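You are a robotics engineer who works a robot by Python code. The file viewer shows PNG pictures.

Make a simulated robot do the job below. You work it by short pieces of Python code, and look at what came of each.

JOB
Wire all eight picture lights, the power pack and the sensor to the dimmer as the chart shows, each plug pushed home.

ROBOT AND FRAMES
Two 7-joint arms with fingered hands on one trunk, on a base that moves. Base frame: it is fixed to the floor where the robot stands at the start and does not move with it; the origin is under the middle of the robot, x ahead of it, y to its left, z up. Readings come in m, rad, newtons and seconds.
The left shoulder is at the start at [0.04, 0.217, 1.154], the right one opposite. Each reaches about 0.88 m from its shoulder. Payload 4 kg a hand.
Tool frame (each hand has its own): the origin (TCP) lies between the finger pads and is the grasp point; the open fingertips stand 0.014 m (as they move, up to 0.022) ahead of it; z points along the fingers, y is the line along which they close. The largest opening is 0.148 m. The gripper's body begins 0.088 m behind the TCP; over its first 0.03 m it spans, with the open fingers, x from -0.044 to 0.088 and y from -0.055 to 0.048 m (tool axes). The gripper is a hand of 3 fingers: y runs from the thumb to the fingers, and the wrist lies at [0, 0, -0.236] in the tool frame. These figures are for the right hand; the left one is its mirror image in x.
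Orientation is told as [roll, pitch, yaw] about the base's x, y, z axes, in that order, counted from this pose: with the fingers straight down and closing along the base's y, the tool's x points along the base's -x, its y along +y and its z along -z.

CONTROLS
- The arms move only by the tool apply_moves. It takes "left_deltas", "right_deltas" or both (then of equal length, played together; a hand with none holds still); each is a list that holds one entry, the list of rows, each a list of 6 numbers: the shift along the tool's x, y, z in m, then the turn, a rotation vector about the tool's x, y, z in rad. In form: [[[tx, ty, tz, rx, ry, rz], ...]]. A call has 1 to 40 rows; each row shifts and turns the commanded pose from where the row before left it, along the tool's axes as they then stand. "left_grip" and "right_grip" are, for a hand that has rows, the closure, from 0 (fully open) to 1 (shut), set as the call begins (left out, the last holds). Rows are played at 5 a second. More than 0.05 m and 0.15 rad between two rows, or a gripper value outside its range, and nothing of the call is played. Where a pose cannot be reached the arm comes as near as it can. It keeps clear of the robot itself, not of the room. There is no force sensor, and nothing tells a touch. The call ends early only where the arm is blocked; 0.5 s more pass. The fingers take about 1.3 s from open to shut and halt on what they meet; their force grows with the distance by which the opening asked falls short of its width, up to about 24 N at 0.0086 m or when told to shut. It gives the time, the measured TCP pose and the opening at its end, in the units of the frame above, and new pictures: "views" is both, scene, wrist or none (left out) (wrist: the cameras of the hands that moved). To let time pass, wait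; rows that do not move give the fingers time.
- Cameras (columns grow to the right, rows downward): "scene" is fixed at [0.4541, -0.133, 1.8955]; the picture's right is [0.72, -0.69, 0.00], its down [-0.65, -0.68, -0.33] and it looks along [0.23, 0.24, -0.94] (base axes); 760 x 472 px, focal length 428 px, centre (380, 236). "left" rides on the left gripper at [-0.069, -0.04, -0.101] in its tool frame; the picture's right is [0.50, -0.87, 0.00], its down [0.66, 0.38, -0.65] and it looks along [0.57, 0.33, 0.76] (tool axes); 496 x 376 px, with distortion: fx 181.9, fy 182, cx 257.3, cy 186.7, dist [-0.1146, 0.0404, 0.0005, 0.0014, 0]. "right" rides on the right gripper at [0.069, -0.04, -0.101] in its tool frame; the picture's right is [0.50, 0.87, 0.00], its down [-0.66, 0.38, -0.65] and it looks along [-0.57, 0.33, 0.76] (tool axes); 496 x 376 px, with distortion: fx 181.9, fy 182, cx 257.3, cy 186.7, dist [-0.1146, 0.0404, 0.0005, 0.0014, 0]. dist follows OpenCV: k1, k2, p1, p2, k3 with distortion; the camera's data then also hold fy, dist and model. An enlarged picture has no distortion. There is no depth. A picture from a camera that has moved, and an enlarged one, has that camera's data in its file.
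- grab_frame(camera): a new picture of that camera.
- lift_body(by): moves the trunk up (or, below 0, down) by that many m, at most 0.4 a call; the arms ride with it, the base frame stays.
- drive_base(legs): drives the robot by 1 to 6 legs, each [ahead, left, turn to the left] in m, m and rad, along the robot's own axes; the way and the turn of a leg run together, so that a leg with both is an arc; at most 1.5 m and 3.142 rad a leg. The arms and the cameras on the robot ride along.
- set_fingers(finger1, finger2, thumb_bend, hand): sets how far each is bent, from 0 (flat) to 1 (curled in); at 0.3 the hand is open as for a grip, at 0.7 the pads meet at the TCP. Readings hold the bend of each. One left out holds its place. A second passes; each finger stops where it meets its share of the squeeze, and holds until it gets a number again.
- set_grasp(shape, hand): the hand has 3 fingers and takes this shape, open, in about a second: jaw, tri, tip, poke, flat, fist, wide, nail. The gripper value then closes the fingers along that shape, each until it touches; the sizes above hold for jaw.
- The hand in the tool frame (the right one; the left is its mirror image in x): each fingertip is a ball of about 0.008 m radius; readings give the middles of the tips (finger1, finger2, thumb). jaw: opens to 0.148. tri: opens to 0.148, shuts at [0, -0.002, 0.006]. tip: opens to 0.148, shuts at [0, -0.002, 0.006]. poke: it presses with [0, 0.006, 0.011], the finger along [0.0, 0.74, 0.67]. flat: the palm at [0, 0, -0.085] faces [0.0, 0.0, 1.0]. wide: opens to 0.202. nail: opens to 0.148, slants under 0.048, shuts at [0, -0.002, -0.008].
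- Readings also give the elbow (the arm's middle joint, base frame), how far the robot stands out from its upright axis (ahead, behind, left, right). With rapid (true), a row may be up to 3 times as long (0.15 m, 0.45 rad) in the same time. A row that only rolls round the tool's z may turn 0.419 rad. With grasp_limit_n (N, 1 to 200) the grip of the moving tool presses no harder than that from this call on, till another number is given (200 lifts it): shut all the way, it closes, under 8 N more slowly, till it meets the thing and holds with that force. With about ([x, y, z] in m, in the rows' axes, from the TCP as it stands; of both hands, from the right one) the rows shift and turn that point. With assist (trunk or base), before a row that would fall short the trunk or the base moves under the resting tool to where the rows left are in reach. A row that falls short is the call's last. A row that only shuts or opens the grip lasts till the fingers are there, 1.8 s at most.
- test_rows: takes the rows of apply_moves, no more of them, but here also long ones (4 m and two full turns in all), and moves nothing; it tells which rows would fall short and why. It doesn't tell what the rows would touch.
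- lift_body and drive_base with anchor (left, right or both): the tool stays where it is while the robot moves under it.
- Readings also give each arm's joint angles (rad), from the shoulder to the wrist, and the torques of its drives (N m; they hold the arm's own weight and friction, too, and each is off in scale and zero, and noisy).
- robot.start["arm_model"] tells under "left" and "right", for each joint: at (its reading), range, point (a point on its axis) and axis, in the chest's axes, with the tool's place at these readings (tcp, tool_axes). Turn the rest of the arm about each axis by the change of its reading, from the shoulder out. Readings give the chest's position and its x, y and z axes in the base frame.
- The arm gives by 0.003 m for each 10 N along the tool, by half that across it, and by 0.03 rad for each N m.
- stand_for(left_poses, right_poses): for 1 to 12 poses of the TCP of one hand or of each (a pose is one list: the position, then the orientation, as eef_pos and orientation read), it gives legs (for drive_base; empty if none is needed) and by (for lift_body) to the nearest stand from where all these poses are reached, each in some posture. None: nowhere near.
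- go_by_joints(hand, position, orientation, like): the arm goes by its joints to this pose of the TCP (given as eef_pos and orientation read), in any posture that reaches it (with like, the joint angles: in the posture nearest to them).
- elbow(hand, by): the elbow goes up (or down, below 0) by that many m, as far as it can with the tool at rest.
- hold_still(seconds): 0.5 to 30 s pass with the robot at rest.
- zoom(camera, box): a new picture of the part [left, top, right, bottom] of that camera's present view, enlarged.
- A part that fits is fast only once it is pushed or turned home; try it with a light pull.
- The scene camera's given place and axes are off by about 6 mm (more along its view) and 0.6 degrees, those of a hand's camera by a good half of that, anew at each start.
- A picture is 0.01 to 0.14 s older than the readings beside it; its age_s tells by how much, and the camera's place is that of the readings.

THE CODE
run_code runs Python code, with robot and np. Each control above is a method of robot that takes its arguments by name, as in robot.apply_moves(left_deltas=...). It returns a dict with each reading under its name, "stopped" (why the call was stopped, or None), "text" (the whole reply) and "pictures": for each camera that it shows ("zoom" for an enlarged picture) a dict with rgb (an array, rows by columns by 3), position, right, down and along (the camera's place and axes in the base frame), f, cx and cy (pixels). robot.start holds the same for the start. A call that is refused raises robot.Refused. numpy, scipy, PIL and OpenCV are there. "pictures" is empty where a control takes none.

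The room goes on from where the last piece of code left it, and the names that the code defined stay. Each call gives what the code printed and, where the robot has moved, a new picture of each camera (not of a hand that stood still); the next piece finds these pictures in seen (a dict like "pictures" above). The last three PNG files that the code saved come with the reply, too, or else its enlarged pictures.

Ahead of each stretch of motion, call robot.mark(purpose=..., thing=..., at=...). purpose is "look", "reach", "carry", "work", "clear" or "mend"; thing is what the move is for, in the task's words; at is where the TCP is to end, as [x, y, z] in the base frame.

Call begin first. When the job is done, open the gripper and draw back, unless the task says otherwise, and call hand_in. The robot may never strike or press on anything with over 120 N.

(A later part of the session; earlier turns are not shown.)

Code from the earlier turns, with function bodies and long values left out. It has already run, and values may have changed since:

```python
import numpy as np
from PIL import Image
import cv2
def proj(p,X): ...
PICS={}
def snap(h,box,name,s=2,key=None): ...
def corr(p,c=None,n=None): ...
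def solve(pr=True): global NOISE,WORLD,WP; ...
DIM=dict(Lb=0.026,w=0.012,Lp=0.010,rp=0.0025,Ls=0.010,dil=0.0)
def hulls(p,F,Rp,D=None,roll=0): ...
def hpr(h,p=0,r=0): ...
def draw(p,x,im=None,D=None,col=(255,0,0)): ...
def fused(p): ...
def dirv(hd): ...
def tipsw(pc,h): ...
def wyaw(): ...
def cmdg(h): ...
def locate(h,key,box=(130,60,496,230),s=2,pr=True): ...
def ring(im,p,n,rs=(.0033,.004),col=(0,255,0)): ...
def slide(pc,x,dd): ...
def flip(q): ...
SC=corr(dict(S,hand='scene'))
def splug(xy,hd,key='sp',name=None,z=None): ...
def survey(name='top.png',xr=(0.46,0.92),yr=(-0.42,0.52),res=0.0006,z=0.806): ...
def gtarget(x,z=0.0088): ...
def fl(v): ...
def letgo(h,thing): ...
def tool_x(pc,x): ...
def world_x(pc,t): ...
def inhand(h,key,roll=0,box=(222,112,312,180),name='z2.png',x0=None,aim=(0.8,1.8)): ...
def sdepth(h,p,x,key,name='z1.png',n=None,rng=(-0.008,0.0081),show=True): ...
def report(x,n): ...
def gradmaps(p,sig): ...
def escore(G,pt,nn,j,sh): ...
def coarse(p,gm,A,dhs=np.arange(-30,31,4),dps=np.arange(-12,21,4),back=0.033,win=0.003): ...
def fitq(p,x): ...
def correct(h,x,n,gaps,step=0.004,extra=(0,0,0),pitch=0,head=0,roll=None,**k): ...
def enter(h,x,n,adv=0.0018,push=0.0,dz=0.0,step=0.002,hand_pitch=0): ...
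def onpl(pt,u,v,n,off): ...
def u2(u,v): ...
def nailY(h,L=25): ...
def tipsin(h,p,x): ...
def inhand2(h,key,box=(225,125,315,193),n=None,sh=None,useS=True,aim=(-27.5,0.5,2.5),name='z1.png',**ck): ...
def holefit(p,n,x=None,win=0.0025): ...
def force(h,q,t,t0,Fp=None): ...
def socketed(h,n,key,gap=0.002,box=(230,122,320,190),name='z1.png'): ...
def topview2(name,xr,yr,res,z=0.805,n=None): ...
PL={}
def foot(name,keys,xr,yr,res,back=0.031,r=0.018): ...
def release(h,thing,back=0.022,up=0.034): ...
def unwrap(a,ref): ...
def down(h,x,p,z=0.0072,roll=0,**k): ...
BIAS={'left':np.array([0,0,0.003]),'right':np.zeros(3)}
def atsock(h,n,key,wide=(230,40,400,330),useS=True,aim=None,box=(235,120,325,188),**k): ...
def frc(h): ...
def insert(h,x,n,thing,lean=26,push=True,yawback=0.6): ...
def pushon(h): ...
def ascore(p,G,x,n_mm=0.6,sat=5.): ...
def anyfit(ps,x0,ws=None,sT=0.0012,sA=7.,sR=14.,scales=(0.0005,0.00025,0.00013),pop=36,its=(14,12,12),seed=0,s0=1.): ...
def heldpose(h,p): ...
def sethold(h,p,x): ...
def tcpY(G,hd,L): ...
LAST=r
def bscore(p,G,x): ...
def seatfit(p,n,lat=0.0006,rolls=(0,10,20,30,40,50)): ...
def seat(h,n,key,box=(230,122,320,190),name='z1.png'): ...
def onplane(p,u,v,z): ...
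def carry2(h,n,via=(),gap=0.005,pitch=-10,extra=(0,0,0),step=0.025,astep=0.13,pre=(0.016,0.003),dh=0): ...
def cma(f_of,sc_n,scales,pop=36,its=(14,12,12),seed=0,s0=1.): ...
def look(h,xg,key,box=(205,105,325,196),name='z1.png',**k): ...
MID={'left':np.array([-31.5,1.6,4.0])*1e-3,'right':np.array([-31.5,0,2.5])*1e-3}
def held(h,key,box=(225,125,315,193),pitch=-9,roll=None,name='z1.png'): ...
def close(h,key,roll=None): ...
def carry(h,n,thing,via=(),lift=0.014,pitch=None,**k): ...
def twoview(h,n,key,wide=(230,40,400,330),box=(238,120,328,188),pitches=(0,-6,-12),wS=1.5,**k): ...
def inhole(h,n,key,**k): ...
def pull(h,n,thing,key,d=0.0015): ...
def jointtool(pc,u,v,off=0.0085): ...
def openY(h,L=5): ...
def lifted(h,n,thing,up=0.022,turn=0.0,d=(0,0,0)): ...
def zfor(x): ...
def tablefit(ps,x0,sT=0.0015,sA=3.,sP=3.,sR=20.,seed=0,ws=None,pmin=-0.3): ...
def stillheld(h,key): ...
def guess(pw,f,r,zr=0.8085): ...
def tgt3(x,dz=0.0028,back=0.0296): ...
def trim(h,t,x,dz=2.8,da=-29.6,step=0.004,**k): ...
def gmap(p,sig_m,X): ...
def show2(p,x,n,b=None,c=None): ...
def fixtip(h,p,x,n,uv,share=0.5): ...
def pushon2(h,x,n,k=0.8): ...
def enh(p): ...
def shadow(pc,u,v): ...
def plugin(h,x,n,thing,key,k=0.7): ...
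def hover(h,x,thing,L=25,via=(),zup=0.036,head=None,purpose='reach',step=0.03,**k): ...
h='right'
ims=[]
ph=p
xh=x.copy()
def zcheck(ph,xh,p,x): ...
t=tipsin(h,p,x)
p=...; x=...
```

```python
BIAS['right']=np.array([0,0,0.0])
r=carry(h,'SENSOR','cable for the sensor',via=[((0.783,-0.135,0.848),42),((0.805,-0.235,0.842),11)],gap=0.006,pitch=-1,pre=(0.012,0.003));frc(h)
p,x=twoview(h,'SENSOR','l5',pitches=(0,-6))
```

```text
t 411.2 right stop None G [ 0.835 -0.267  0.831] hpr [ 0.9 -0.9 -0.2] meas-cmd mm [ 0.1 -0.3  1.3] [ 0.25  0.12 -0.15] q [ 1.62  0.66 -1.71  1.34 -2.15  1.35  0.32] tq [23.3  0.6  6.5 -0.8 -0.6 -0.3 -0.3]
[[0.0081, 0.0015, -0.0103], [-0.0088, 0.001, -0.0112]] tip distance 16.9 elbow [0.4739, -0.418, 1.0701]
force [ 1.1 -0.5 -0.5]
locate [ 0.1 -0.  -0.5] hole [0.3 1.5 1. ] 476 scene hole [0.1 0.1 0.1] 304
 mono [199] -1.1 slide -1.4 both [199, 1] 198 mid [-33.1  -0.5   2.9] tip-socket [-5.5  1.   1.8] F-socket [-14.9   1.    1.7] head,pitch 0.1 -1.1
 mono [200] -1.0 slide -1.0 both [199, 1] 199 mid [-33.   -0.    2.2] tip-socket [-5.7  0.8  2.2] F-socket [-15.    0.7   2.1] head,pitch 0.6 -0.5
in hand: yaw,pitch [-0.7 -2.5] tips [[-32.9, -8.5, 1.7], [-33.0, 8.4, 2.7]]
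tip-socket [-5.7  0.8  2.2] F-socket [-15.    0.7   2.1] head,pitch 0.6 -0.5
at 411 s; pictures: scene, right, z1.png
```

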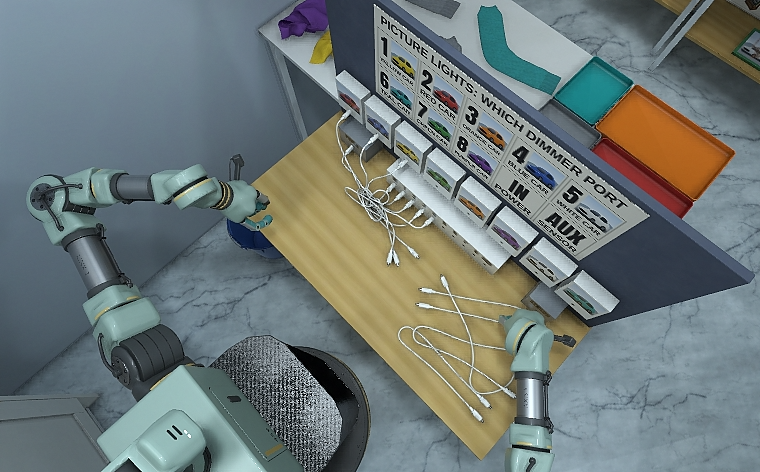

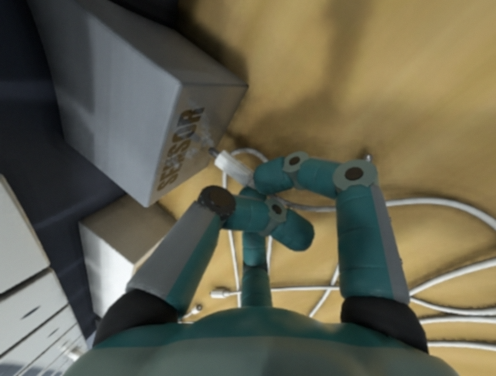

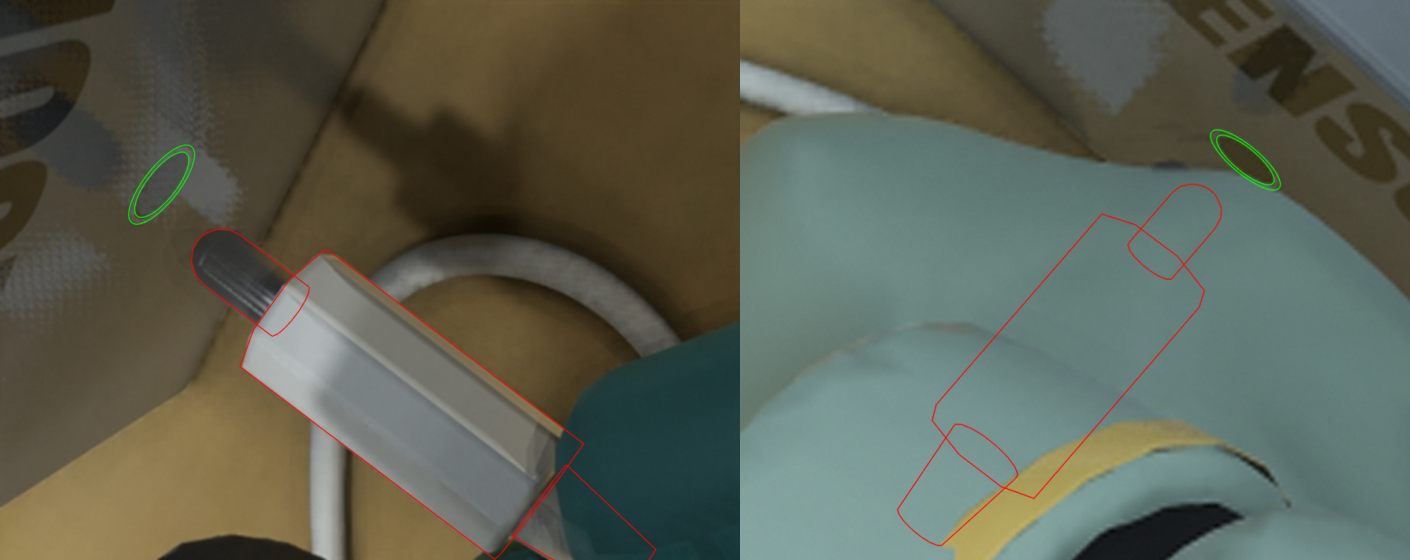

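```python
def mirrored(x,n):
    a=dirv(wyaw());F=x[:3]-2*a*((x[:3]-WORLD[n])@a);u=hpr(x[3],x[4])[:,0];u=u-2*a*(u@a);return np.r_[F,np.degrees(np.arctan2(u[1],u[0])),-np.degrees(np.arcsin(u[2])),-x[5]]
pm=fused(snap(h,(160,100,235,165),None,s=2,key='l6'));pm['position']=p['position'].copy()
g=pm['rgb'].astype(np.float32);g=cv2.GaussianBlur(g,(0,0),3);lo,hi=np.percentile(g,[1,80]);im=np.clip((g-lo)/(hi-lo)*255,0,255).astype(np.uint8)
for d,col in((-0.003,(255,0,0)),(0,(255,255,0)),(0.003,(0,255,255))):im=draw(pm,mirrored(slide(p,x,d),'SENSOR'),im,col=col)
Image.fromarray(ring(im,pm,'SENSOR')).save('z2.png')
r=robot.grab_frame(camera='left');pl=r['pictures']['left'];print({k:v for k,v in pl.items() if k!='rgb'})
q=fused(snap('left',(440,145,484,178),None,s=2,key='l7'));im=ring(q['rgb'].copy(),q,'SENSOR');Image.fromarray(draw(q,x,im)).save('z3.png')
```

```text
{'position': array([0.554, 0.422, 1.042]), 'right': array([ 0.569, -0.739,  0.361]), 'down': array([-0.805, -0.409,  0.43 ]), 'along': array([-0.17 , -0.535, -0.828]), 'f': 181.9, 'cx': 257.3, 'cy': 186.7, 'fy': 182.0, 'dist': array([-0.115,  0.04 ,  0.001,  0.001,  0.   ]), 'model': 'radial', 'age_s': 0.034}
at 411 s; pictures: z2.png, z3.png
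```

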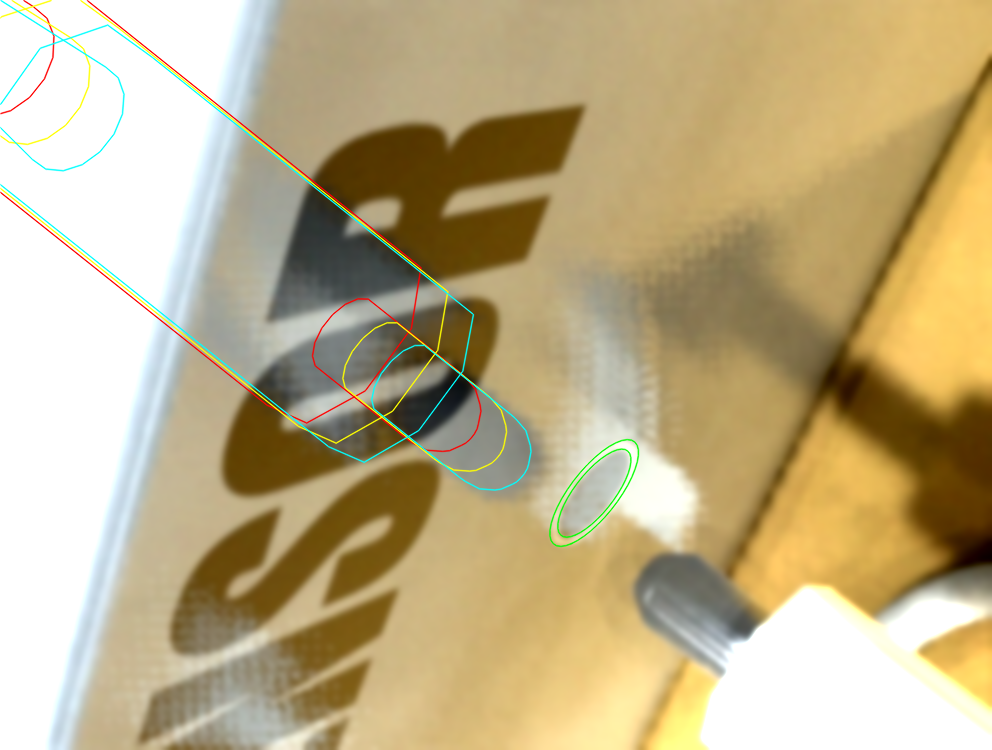

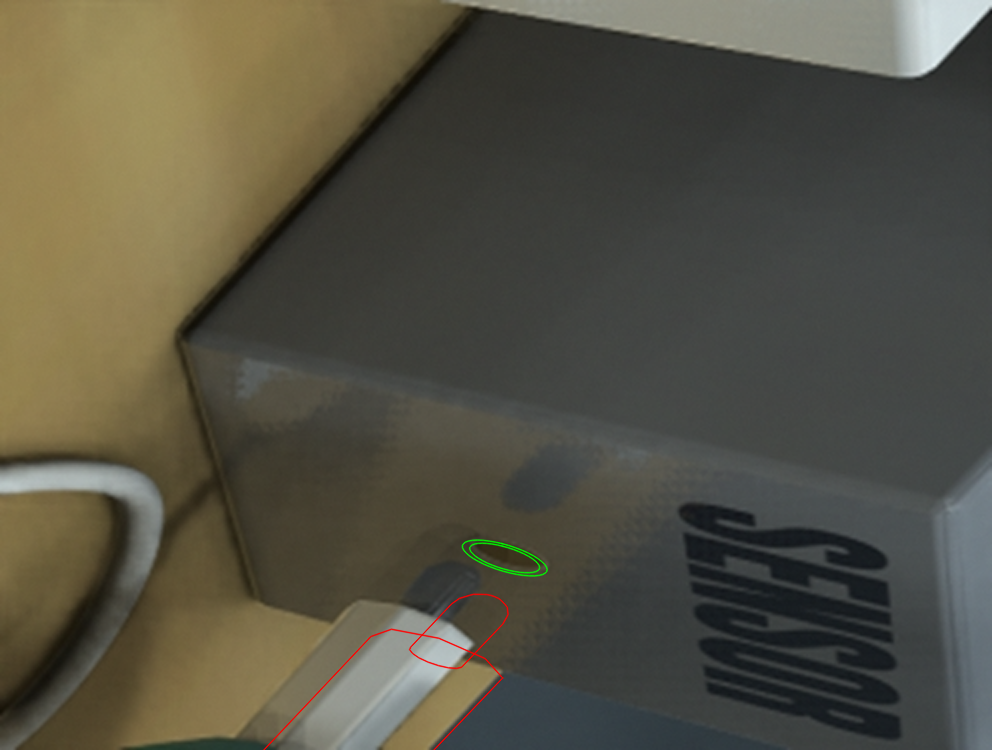

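```python
def boxfor(cam,X,w=40,hh=30):
    if cam=='scene':uv=proj(SC,X)[0];return [uv[0]-20,uv[1]-12,uv[0]+16,uv[1]+14]
    c=robot.grab_frame(camera=cam)['pictures'][cam];Rc=np.stack([c['right'],c['down'],c['along']]);Y=Rc@(X-c['position'])
    uv=cv2.projectPoints(Y[None].astype(float),np.zeros(3),np.zeros(3),np.array([[c['f'],0,c['cx']],[0,c['fy'],c['cy']],[0,0,1.]]),np.array(c['dist'],float))[0].ravel()
    w=max(w*0.72/np.linalg.norm(Y),24);hh=w*0.76;u=np.clip(uv[0],w/2,496-w/2);v=np.clip(uv[1],hh/2,376-hh/2);return [u-w/2,v-hh/2,u+w/2,v+hh/2]
def view2(cam,X,key):
    q=snap(cam,boxfor(cam,X,w=30),None,s=2,key=key);return corr(q) if cam=='scene' else fused(q)
def show2(p,x,n,b=None):
    b=b or SB_;im=ring(draw(b,x),b,n)
    if b['hand']=='scene':c=proj(b,x[:3])[0].astype(int);im=im[max(0,c[1]-330):c[1]+380,max(0,c[0]-520):c[0]+330]
    Image.fromarray(np.hstack([cv2.resize(ring(draw(p,x),p,n),(740,560),interpolation=cv2.INTER_AREA),cv2.resize(im,(int(im.shape[1]*560/im.shape[0]),560),interpolation=cv2.INTER_AREA)])).save('z1.png')
CAM2={'left':'scene','right':'left'}
def twoview(h,n,key,wide=(230,40,400,330),box=(238,120,328,188),pitches=(0,-6),wS=1.5,**k):
    if h=='right':wide=(496-wide[2]+18,wide[1],496-wide[0]+18,wide[3]);box=(496-box[2]+18,box[1]+3,496-box[0]+18,box[3]+3)
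    sh,q=locate(h,key+'w',box=wide,pr=False);p=fused(snap(h,box,None,s=2,key=key));p['position']=p['position']+sh;x0=heldpose(h,p)
    e,sc=holefit(p,n,x0);print('locate',(sh*1e3).round(1),'hole',(e*1e3).round(1),round(sc),end=' ')
    if sc>60:p['position']=p['position']+e
    x0=heldpose(h,p);b=view2(CAM2[h],x0[:3],key+'s')
    es,ss=holefit(b,n,x0,win=0.0015 if b['hand']=='scene' else 0.003);print(b['hand'],'hole',(es*1e3).round(1),round(ss))
    if ss>100:b['position']=b['position']+es
    Tw=tipsw(p,h);gm=(Tw[0]+Tw[1])/2;R_=[]
    for dp in pitches:
        xa=x0.copy();xa[4]+=dp;xa[:3]=gm-hpr(xa[3],xa[4])@MID[h]
        x1,q1,m=anyfit([p],xa,its=(10,8,6),**k);G=gmap(b,0.0003,x1[:3]);ds=np.arange(-0.006,0.0061,0.0004);S_=np.array([ascore(b,G,slide(p,x1,d))-(d/0.002)**2 for d in ds]);i=int(S_.argmax())
        x2,q2,m=anyfit([p,b],slide(p,x1,ds[i]),ws=[1,wS],scales=(0.00025,0.00013),its=(10,10),s0=0.35,sT=0.0015)
        mid=(gm-x2[:3])@hpr(x2[3],x2[4]);tot=q2[0]+wS*q2[1]-1.2*(((mid-MID[h])/0.0012)**2).sum();R_.append((tot,x2));print(' mono',q1,round(x1[4],1),'slide',round(ds[i]*1e3,1),'both',q2,round(tot),'mid',(mid*1e3).round(1),end=' ');report(x2,n)
    x=max(R_,key=lambda a:a[0])[1];globals()['SB_']=b
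    sethold(h,p,x);show2(p,x,n);report(x,n);return p,x
MID['right']=np.array([-32,-1.6,4.0])*1e-3
p,x=twoview(h,'SENSOR','l8')
```

```text
locate [ 0.1 -0.  -0.6] hole [0.3 1.5 1. ] 452 left hole [-0.7  0.3 -0. ] 379
 mono [195] -1.1 slide 2.0 both [164, 248] 530 mid [-34.4  -1.9   5. ] tip-socket [-4.4  3.5 -1.5] F-socket [-13.7   3.2  -1.4] head,pitch 1.7 0.6
 mono [196] -1.4 slide 1.6 both [182, 233] 525 mid [-34.3  -2.3   5.4] tip-socket [-4.4  3.3 -1.5] F-socket [-13.7   3.2  -1.5] head,pitch 0.9 0.0
in hand: yaw,pitch [ 0.4 -1.5] tips [[-34.5, -10.3, 4.5], [-34.3, 6.6, 5.5]]
tip-socket [-4.4  3.5 -1.5] F-socket [-13.7   3.2  -1.4] head,pitch 1.7 0.6
at 411 s; pictures: z1.png
```

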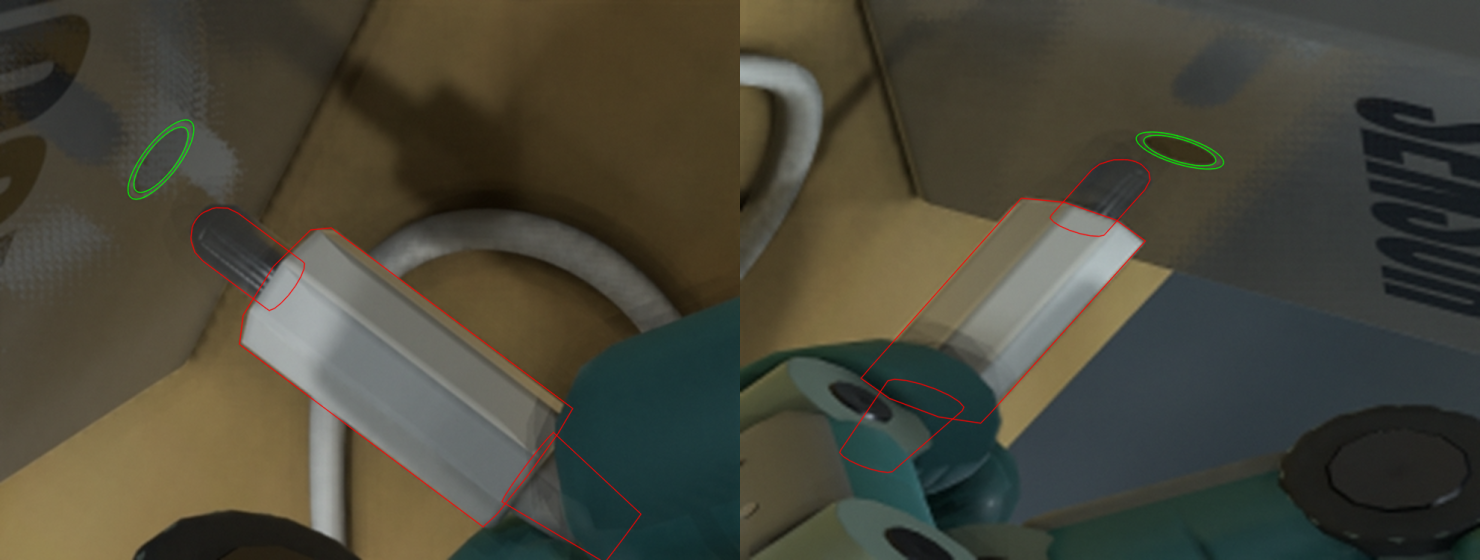

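```python
def seat(h,n,key,box=(230,122,320,190),name='z1.png',cam2=None):
    ims=[];cam2=cam2 or (CAM2[h] if h else 'scene')
    if h:
        if h=='right':box=(496-box[2]+18,box[1]+3,496-box[0]+18,box[3]+3)
        p=fused(snap(h,box,None,s=2,key=key));x,g,s,m=seatfit(p,n,lat=0.0024);print('hand gap',round(g*1e3,2),round(s),round(m),end='  ')
        ims.append(cv2.resize(p['rgb'],(740,560),interpolation=cv2.INTER_AREA))
    b=view2(cam2,WORLD[n]-[0.008*(cam2!='scene'),0,0],key+'s');b['position']=b['position']+OFF2.get((cam2,n),0)
    x,g,s,m=seatfit(b,n,lat=0.0006 if cam2=='scene' else 0.0012);print(cam2,'gap',round(g*1e3,2),round(s),round(m));im=b['rgb'].copy()
    for u in hulls(b,x[:3]+g*dirv(wyaw()),hpr(x[3]),DIM,x[5])[0]:cv2.circle(im,tuple(u.astype(int)),2,(255,0,0),-1)
    if cam2=='scene':c=proj(b,WORLD[n])[0].astype(int);im=im[max(0,c[1]-280):c[1]+430,max(0,c[0]-560):c[0]+290]
    ims.append(cv2.resize(im,(int(im.shape[1]*560/im.shape[0]),560),interpolation=cv2.INTER_AREA));im=np.hstack(ims)
    if name:Image.fromarray(im).save(name)
    return im
OFF2={('left','SENSOR'):np.array([-0.0007,0.0003,0])}
MID['right']=np.array([-33,-1.9,4.6])*1e-3
p,x=plugin(h,x,'SENSOR','plug in the sensor','l9')
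```

```text
lean now 22.9 hand heading 1.3
t 412.8 None tcp [ 0.817 -0.271  0.823] meas-cmd [-0.4 -0.6 -0.3] tq [23.7  2.1  7.5 -1.3 -1.2 -1.  -0.2]
[[0.0083, 0.0027, -0.0116], [-0.009, 0.0036, -0.0103]]
force [ 3.9 -0.8  0.4]
locate [-0.3  0.5  0.4] hole [0.1 0.9 0.6] 390 left hole [-0.4 -0.   0.1] 277
 mono [182] -3.4 slide 1.2 both [176, 247] 544 mid [-34.8  -1.9   4.7] tip-socket [ 2.7 -0.   0. ] F-socket [-6.6  0.  -0.3] head,pitch -0.3 -1.9
in hand: yaw,pitch [ 0.2 -0.6] tips [[-34.7, -10.6, 5.6], [-34.9, 6.7, 3.9]]
tip-socket [ 2.7 -0.   0. ] F-socket [-6.6  0.  -0.3] head,pitch -0.3 -1.9
on the axis by a slide of 0.1 tip [2.8 0.  0. ]
tail error [ 0.  -0.2  1.2]
t 414.5 None tcp [ 0.827 -0.27   0.828] meas-cmd [-6.4  0.1  0. ] tq [26.7 -0.2  8.4 -4.6 -2.6 -3.6 -0.2]
[[0.0077, 0.0074, -0.0099], [-0.0088, 0.0076, -0.0101]]
force [19.6  0.1 -2. ]
hand gap 0.5 138 116  left gap -0.75 192 134
at 414 s; pictures: scene, right, z0.png, z1.png
```

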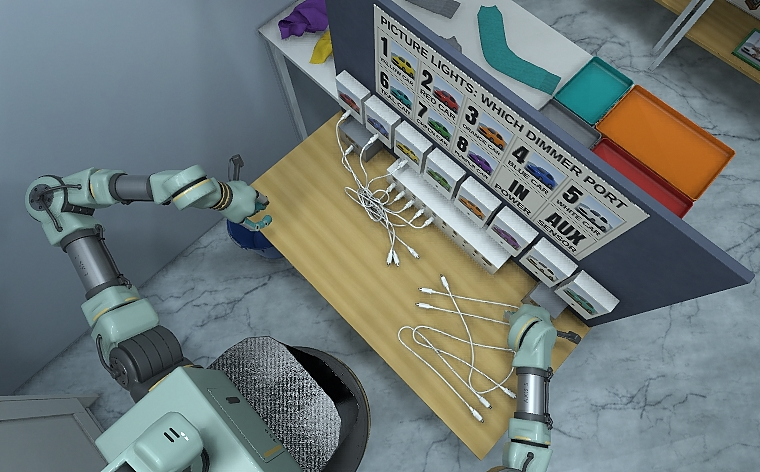

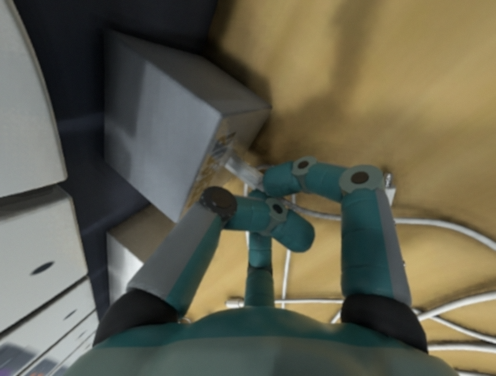

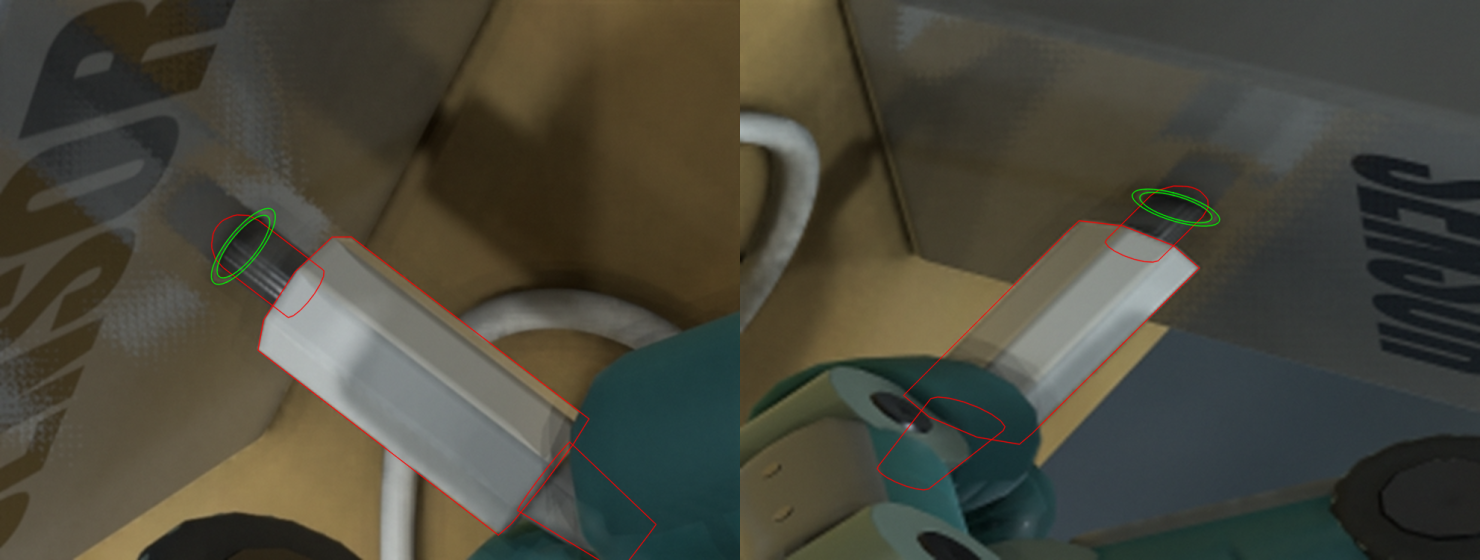

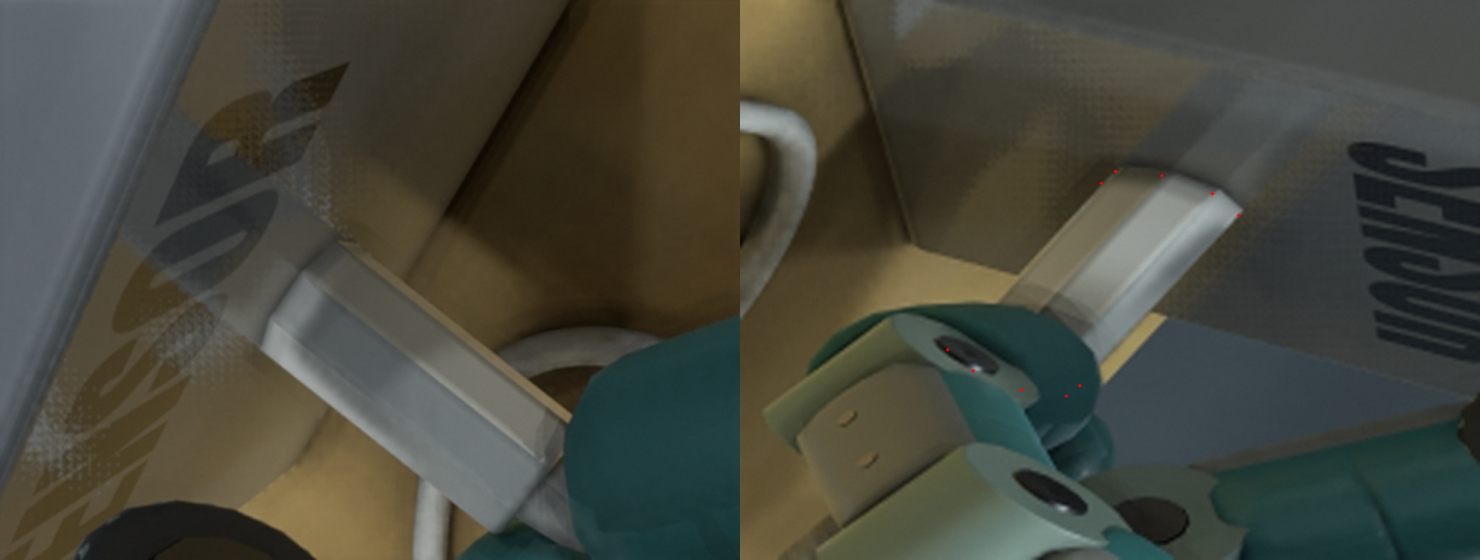

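```python
_=pull(h,'SENSOR','plug in the sensor','l10')
for k in('H2','G1','G2'):PL[k],im=splug(PL[k][:2],PL[k][3],key='sp'+k)
foot('top.png',['H2'],(0.62,0.84),(-0.24,0.02),0.00026,back=0.030,r=0.015)
```

```text
t 415.4 None tcp [ 0.823 -0.271  0.825] meas-cmd [ 4.4 -0.2  1. ] tq [23.2  1.6  5.8  0.8 -0.2  0.5 -0.2]
force [-5.6 -0.4  1.7]
hand gap -0.75 147 109  left gap 1.5 191 165
scene plug [0.7516, -0.0467, 0.8074, 68.3491, 0.0, -19.7066] (0.25, [152])
scene plug [0.6903, -0.0316, 0.8074, 125.0357, 0.0, -16.8395] (0.6, [149])
scene plug [0.6575, -0.0535, 0.8074, 123.8864, 0.0, -5.8269] (0.52, [153])
at 415 s; pictures: scene, right, z1.png, top.png
```

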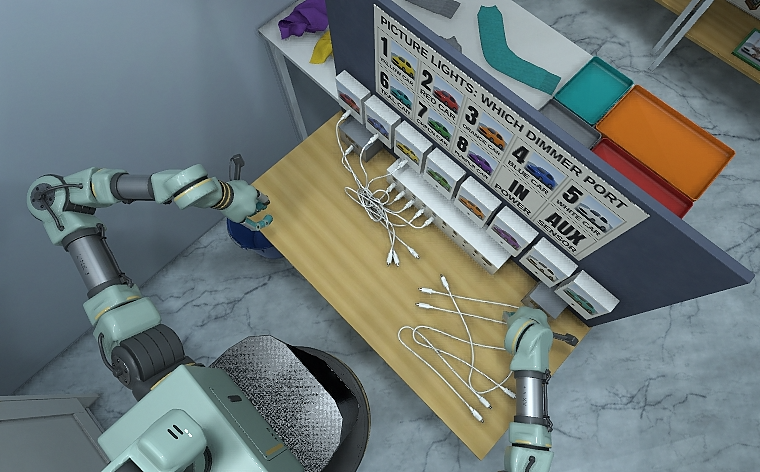

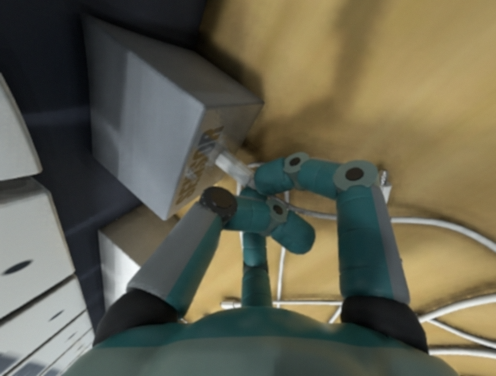

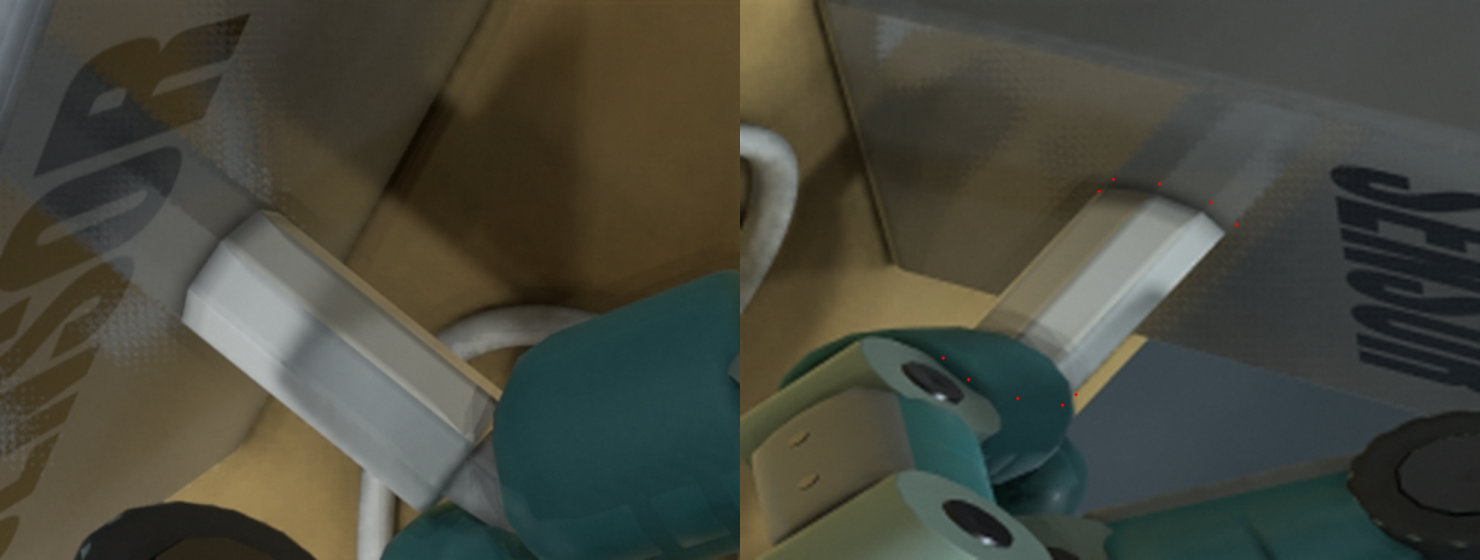

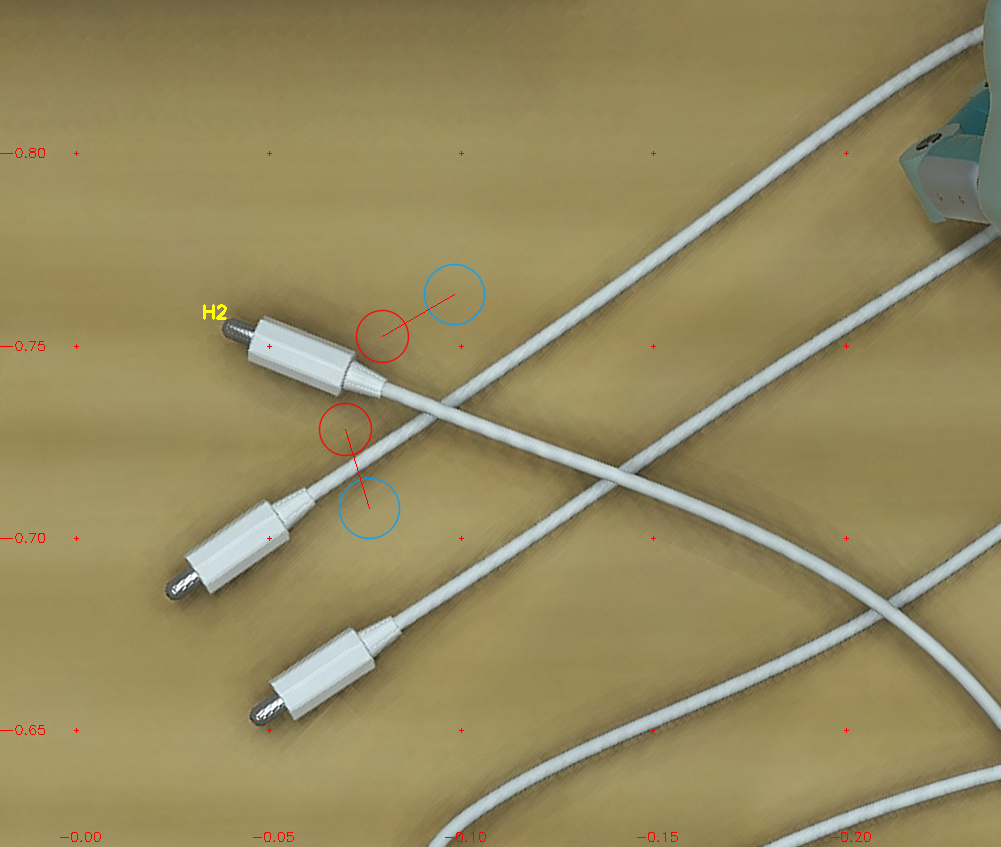

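```python
def approach(h,k,key,thing,**kw):
    r=hover(h,PL[k],thing,**kw);p,x=look(h,PL[k],key+'a',name='z0.png',sT=0.002);tipsin(h,p,x)
    r=down(h,x,p,z=zfor(x)+ZADD[h]);p,x=look(h,x,key+'b',box=(215,115,325,198));t=tipsin(h,p,x);return p,x,t
ZADD={'left':0.0004,'right':0.0006}
r=release(h,'plug in the sensor')
p,x,t=approach(h,'H2','m1','other plug of the sensor cable',L=21)
_=seat(None,'SENSOR','m1r',name='z2.png')
```

```text
bend [0.67, 0.67, 1.0] r [0.016 0.017 0.028] z [ 0.004  0.003 -0.04 ] pair dist 0.05
t 420.6 right stop None G [ 0.739 -0.076  0.844] hpr [68.4  0.1  0.1] meas-cmd mm [-0.4  1.9 -1.4] [0.02 0.09 0.06] q [ 1.62  0.44 -1.67  1.35 -1.78  1.36 -0.7 ] tq [22.5  1.3  7.2 -0.3 -0.4 -0.3 -0.1]
bend [0.71, 0.71, 0.97] r [0.016 0.015 0.025] z [-0.008 -0.009 -0.034] pair dist 0.0341
elbow [0.5146, -0.3463, 1.0768]
hand plug [0.7515, -0.049, 0.8074, 67.1194, -0.3, -24.8079] [[208], [208]] vs guess [-0.1 -2.3  0.  -1.2 -0.3 -0. ]
tips in plug frame [[-30.4, -12.9, 36.3], [-30.7, 13.4, 36.8]]
t 423.4 right stop None G [ 0.74  -0.077  0.811] hpr [67. -0.  0.] meas-cmd mm [-0.5  0.4 -0.9] [-0.2  -0.05  0.03] q [ 1.58  0.44 -1.68  1.35 -1.8   1.32 -0.67] tq [22.6  1.5  6.3 -1.  -0.3 -0.  -0.2]
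force [-0.   0.1 -1.3] [[0.0136, 0.0081, -0.0082], [-0.0127, 0.0077, -0.0085]]
hand plug [0.7508, -0.0492, 0.8074, 67.8328, -0.3, -20.0058] [[222], [222]] vs guess [-0.7 -0.2  0.   0.7  0.   0. ]
tips in plug frame [[-30.6, -13.6, 3.5], [-29.9, 12.7, 3.9]]
scene gap 0.0 184 150
at 423 s; pictures: scene, right, z0.png, z1.png, z2.png
```

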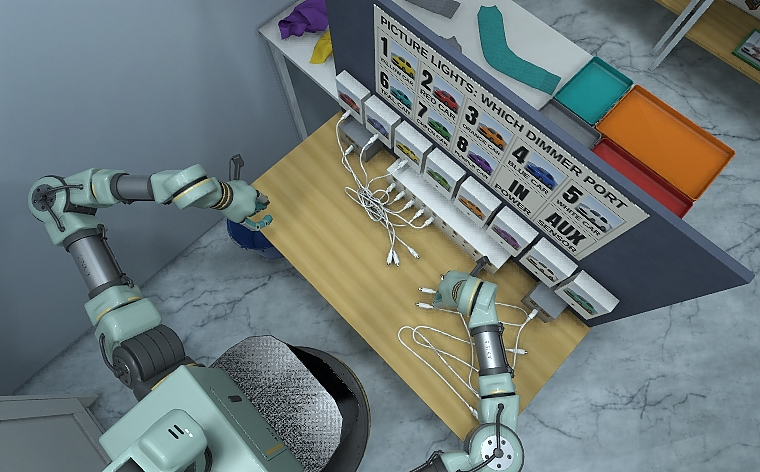

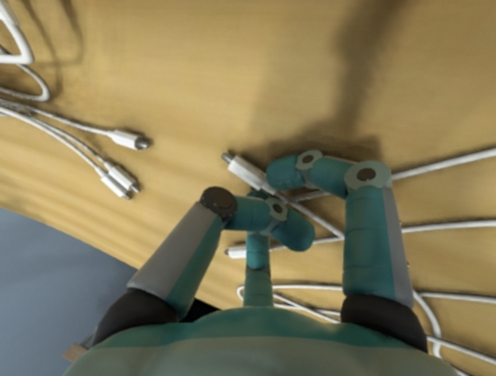

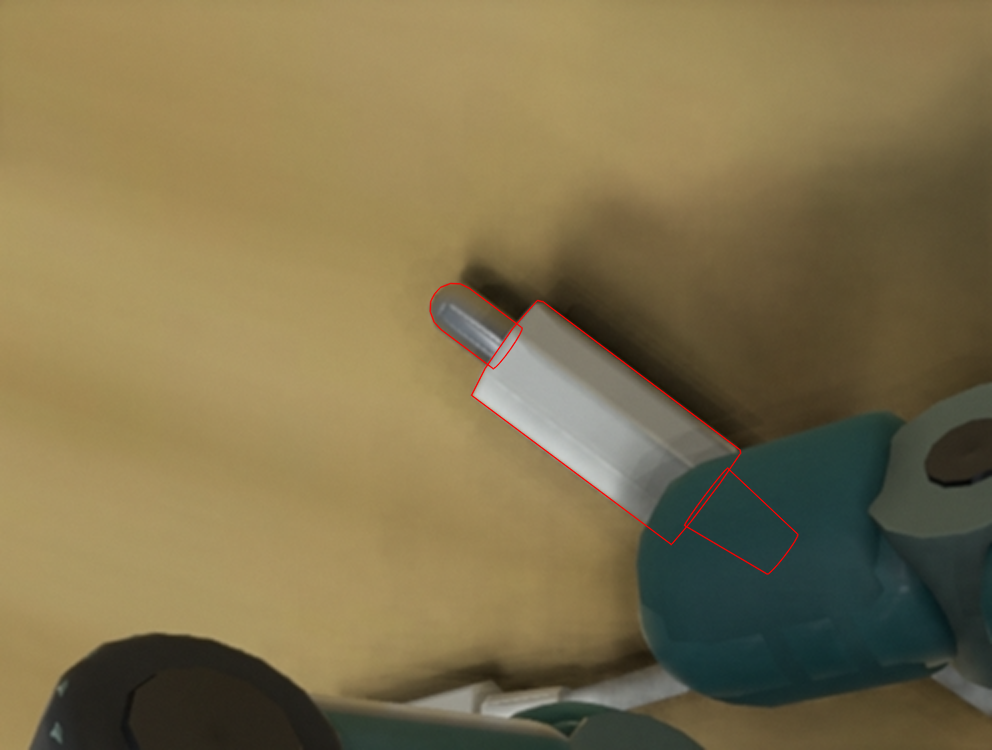

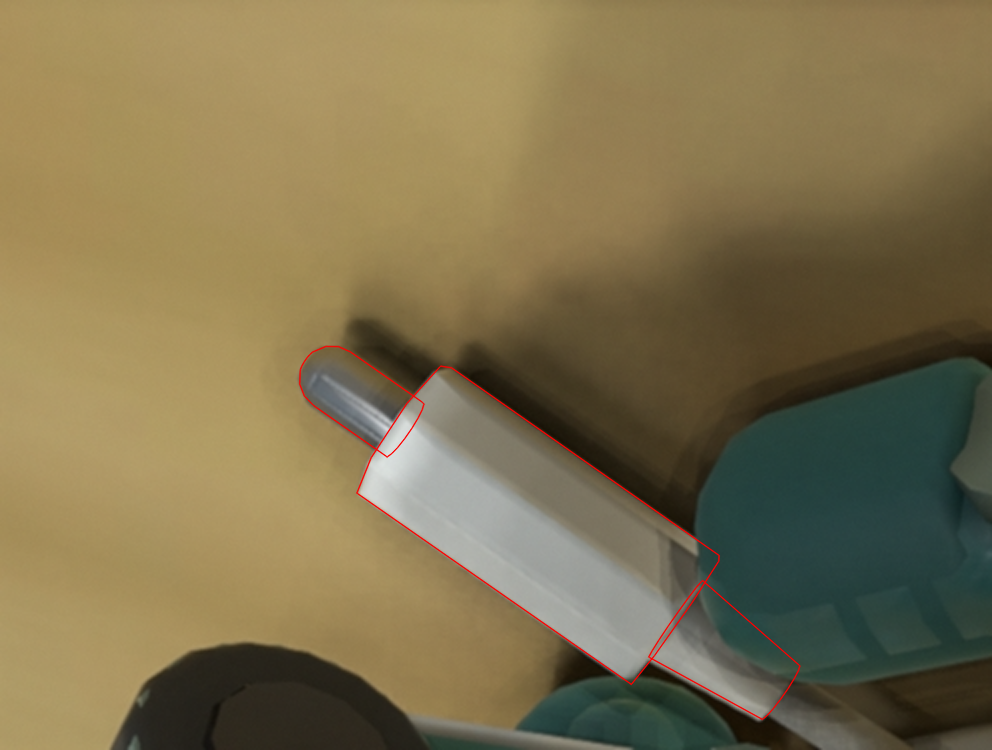

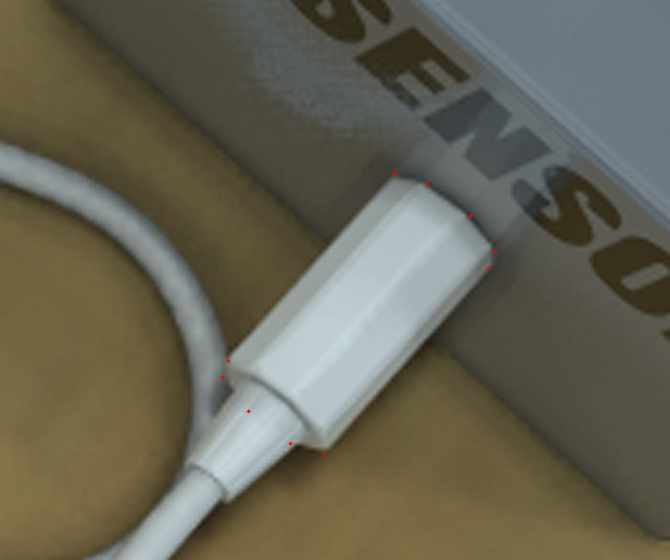

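```python
def goodgrip(h,p,x):
    T=np.array(LAST[h+'_fingertips']);d=np.linalg.norm(T[0]-T[1])*1e3;q=ascore(p,gmap(p,0.00013,x[:3]),x);ok=14.8<d<19.5 and max(T[0,2],T[1,2])<-0.0085 and q>150;print('good grip',ok);return ok
import shutil
p,x=close(h,'m2',roll=x[5]);shutil.move('z1.png','z0.png')
if goodgrip(h,p,x):
    r=carry(h,'AUX','sensor cable to the AUX port',via=[((0.785,-0.078,0.843),32)],gap=0.006,pitch=min(cmdg(h)[1][1]+0,0),pre=(0.012,0.003));frc(h)
    p,x=twoview(h,'AUX','m3')
```

```text
bend [0.75, 0.75, 1.0] r [0.009 0.009 0.028] z [-0.011 -0.01  -0.039] pair dist 0.041
[[0.0088, 0.0002, -0.0106], [-0.009, 0.0009, -0.0098]] tip distance 17.8
score [[238], [238]] slide -1.7 in hand: yaw,pitch [-2.1 -8.9] tips [[-31.3, -10.7, 5.8], [-32.5, 7.0, 5.0]]
good grip True
t 427.6 right stop None G [ 0.833 -0.1    0.828] hpr [ 0.9 -8.5 -0.3] meas-cmd mm [ 0.5 -0.1  0.1] [ 0.2   0.4  -0.31] q [ 1.63  0.33 -1.73  1.25 -2.18  1.46  0.51] tq [24.3  0.5  6.8 -0.9 -0.6 -0.3 -0.2]
[[0.0093, 0.0009, -0.0113], [-0.0083, 0.0008, -0.0116]] tip distance 17.6 elbow [0.5253, -0.3059, 1.0723]
force [0.7 0.1 1.3]
locate [0.2 0.3 0.5] hole [0.  0.1 0.1] 607 left hole [ 0.5  1.2 -0.9] 567
 mono [207] -11.7 slide 1.6 both [195, 241] 554 mid [-32.6  -2.1   6.1] tip-socket [-5.5  2.2  2.9] F-socket [-14.7   1.7   1.2] head,pitch 2.7 -10.4
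 mono [208] -11.8 slide 2.0 both [193, 243] 556 mid [-32.7  -2.    6.1] tip-socket [-5.5  2.2  2.8] F-socket [-14.7   1.8   1.2] head,pitch 2.9 -10.3
in hand: yaw,pitch [  0.6 -10.7] tips [[-32.8, -10.8, 6.0], [-32.6, 6.8, 6.2]]
tip-socket [-5.5  2.2  2.8] F-socket [-14.7   1.8   1.2] head,pitch 2.9 -10.3
at 428 s; pictures: scene, right, z0.png, z1.png
```

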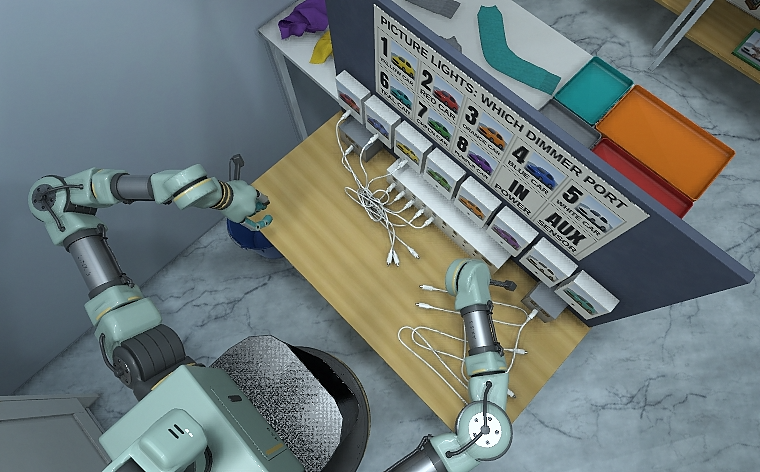

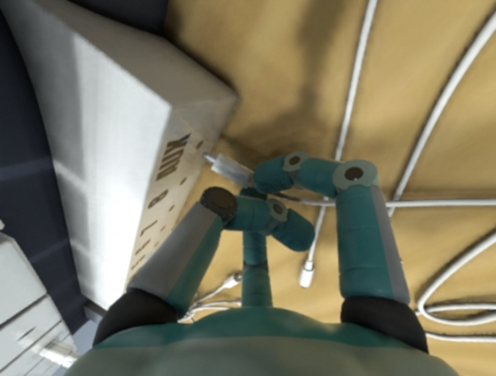

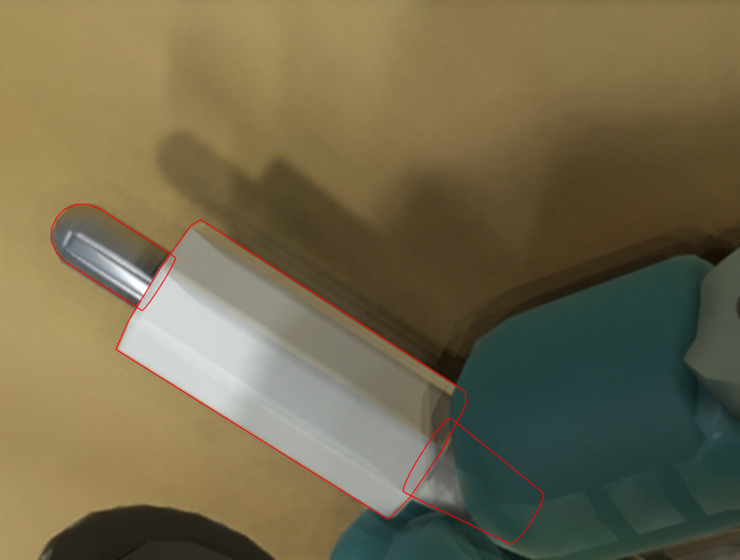

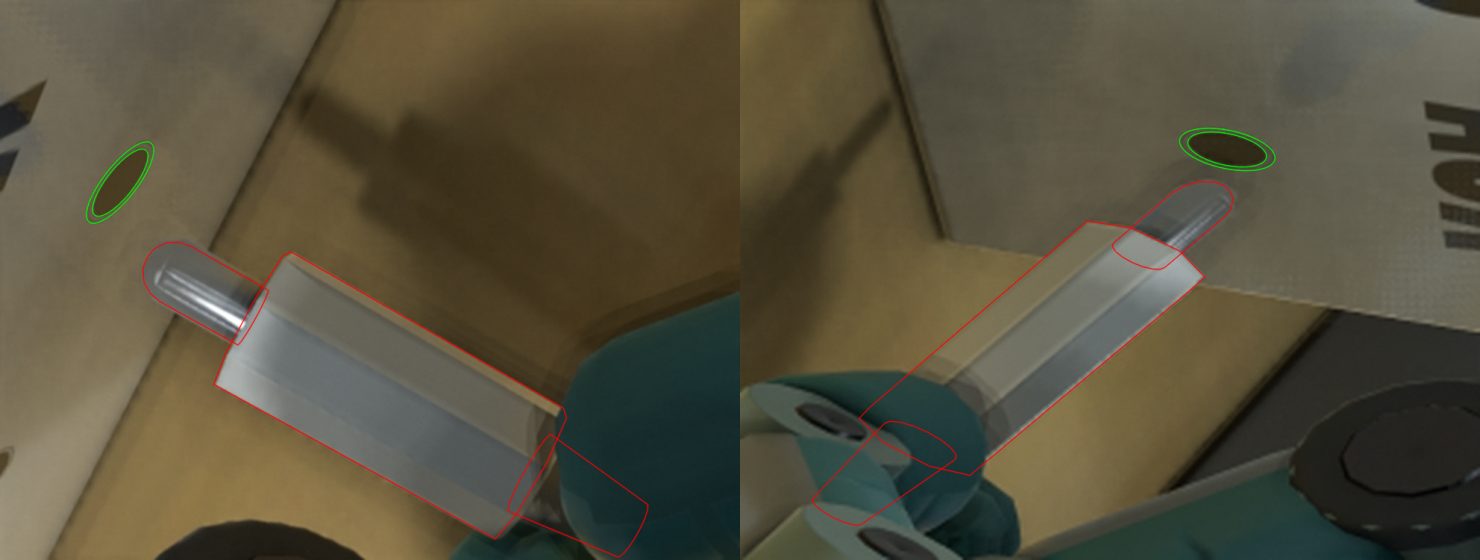

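```python
BIAS['right']=np.array([-0.001,-0.002,-0.001])
p,x=plugin(h,x,'AUX','plug in the AUX port','m4')
```

```text
lean now 20.6 hand heading 2.3
t 429.7 None tcp [ 0.815 -0.103  0.823] meas-cmd [-0.3 -0.1 -2. ] tq [26.1  2.4  7.7 -2.1 -1.3 -1.  -0.2]
[[0.009, 0.0036, -0.0091], [-0.0077, 0.0042, -0.0106]]
force [ 4.1 -0.4  1.5]
locate [-0.1  0.  -0.4] hole [0.5 0.9 0.7] 336 left hole [ 0.5  0.9 -0.7] 246
 mono [184] -3.5 slide -1.2 both [181, 235] 532 mid [-34.3  -1.7   4.2] tip-socket [ 2.7 -0.1  0.1] F-socket [-6.6 -0.1 -0.6] head,pitch 0.3 -4.1
in hand: yaw,pitch [0.7 1. ] tips [[-33.9, -10.1, 3.6], [-34.8, 6.6, 4.7]]
tip-socket [ 2.7 -0.1  0.1] F-socket [-6.6 -0.1 -0.6] head,pitch 0.3 -4.1
on the axis by a slide of 0.1 tip [2.7 0.  0. ]
tail error [-0.   0.2  2.7]
t 431.4 None tcp [ 0.826 -0.102  0.829] meas-cmd [-6.2  0.1 -1.6] tq [28.4  2.8  7.5 -5.9 -3.3 -3.4 -0.3]
[[0.0095, 0.0078, -0.0092], [-0.0079, 0.0084, -0.0094]]
force [19.6  0.8 -1.3]
hand gap -0.75 142 119  left gap 0.5 131 110
at 431 s; pictures: scene, right, z0.png, z1.png
```

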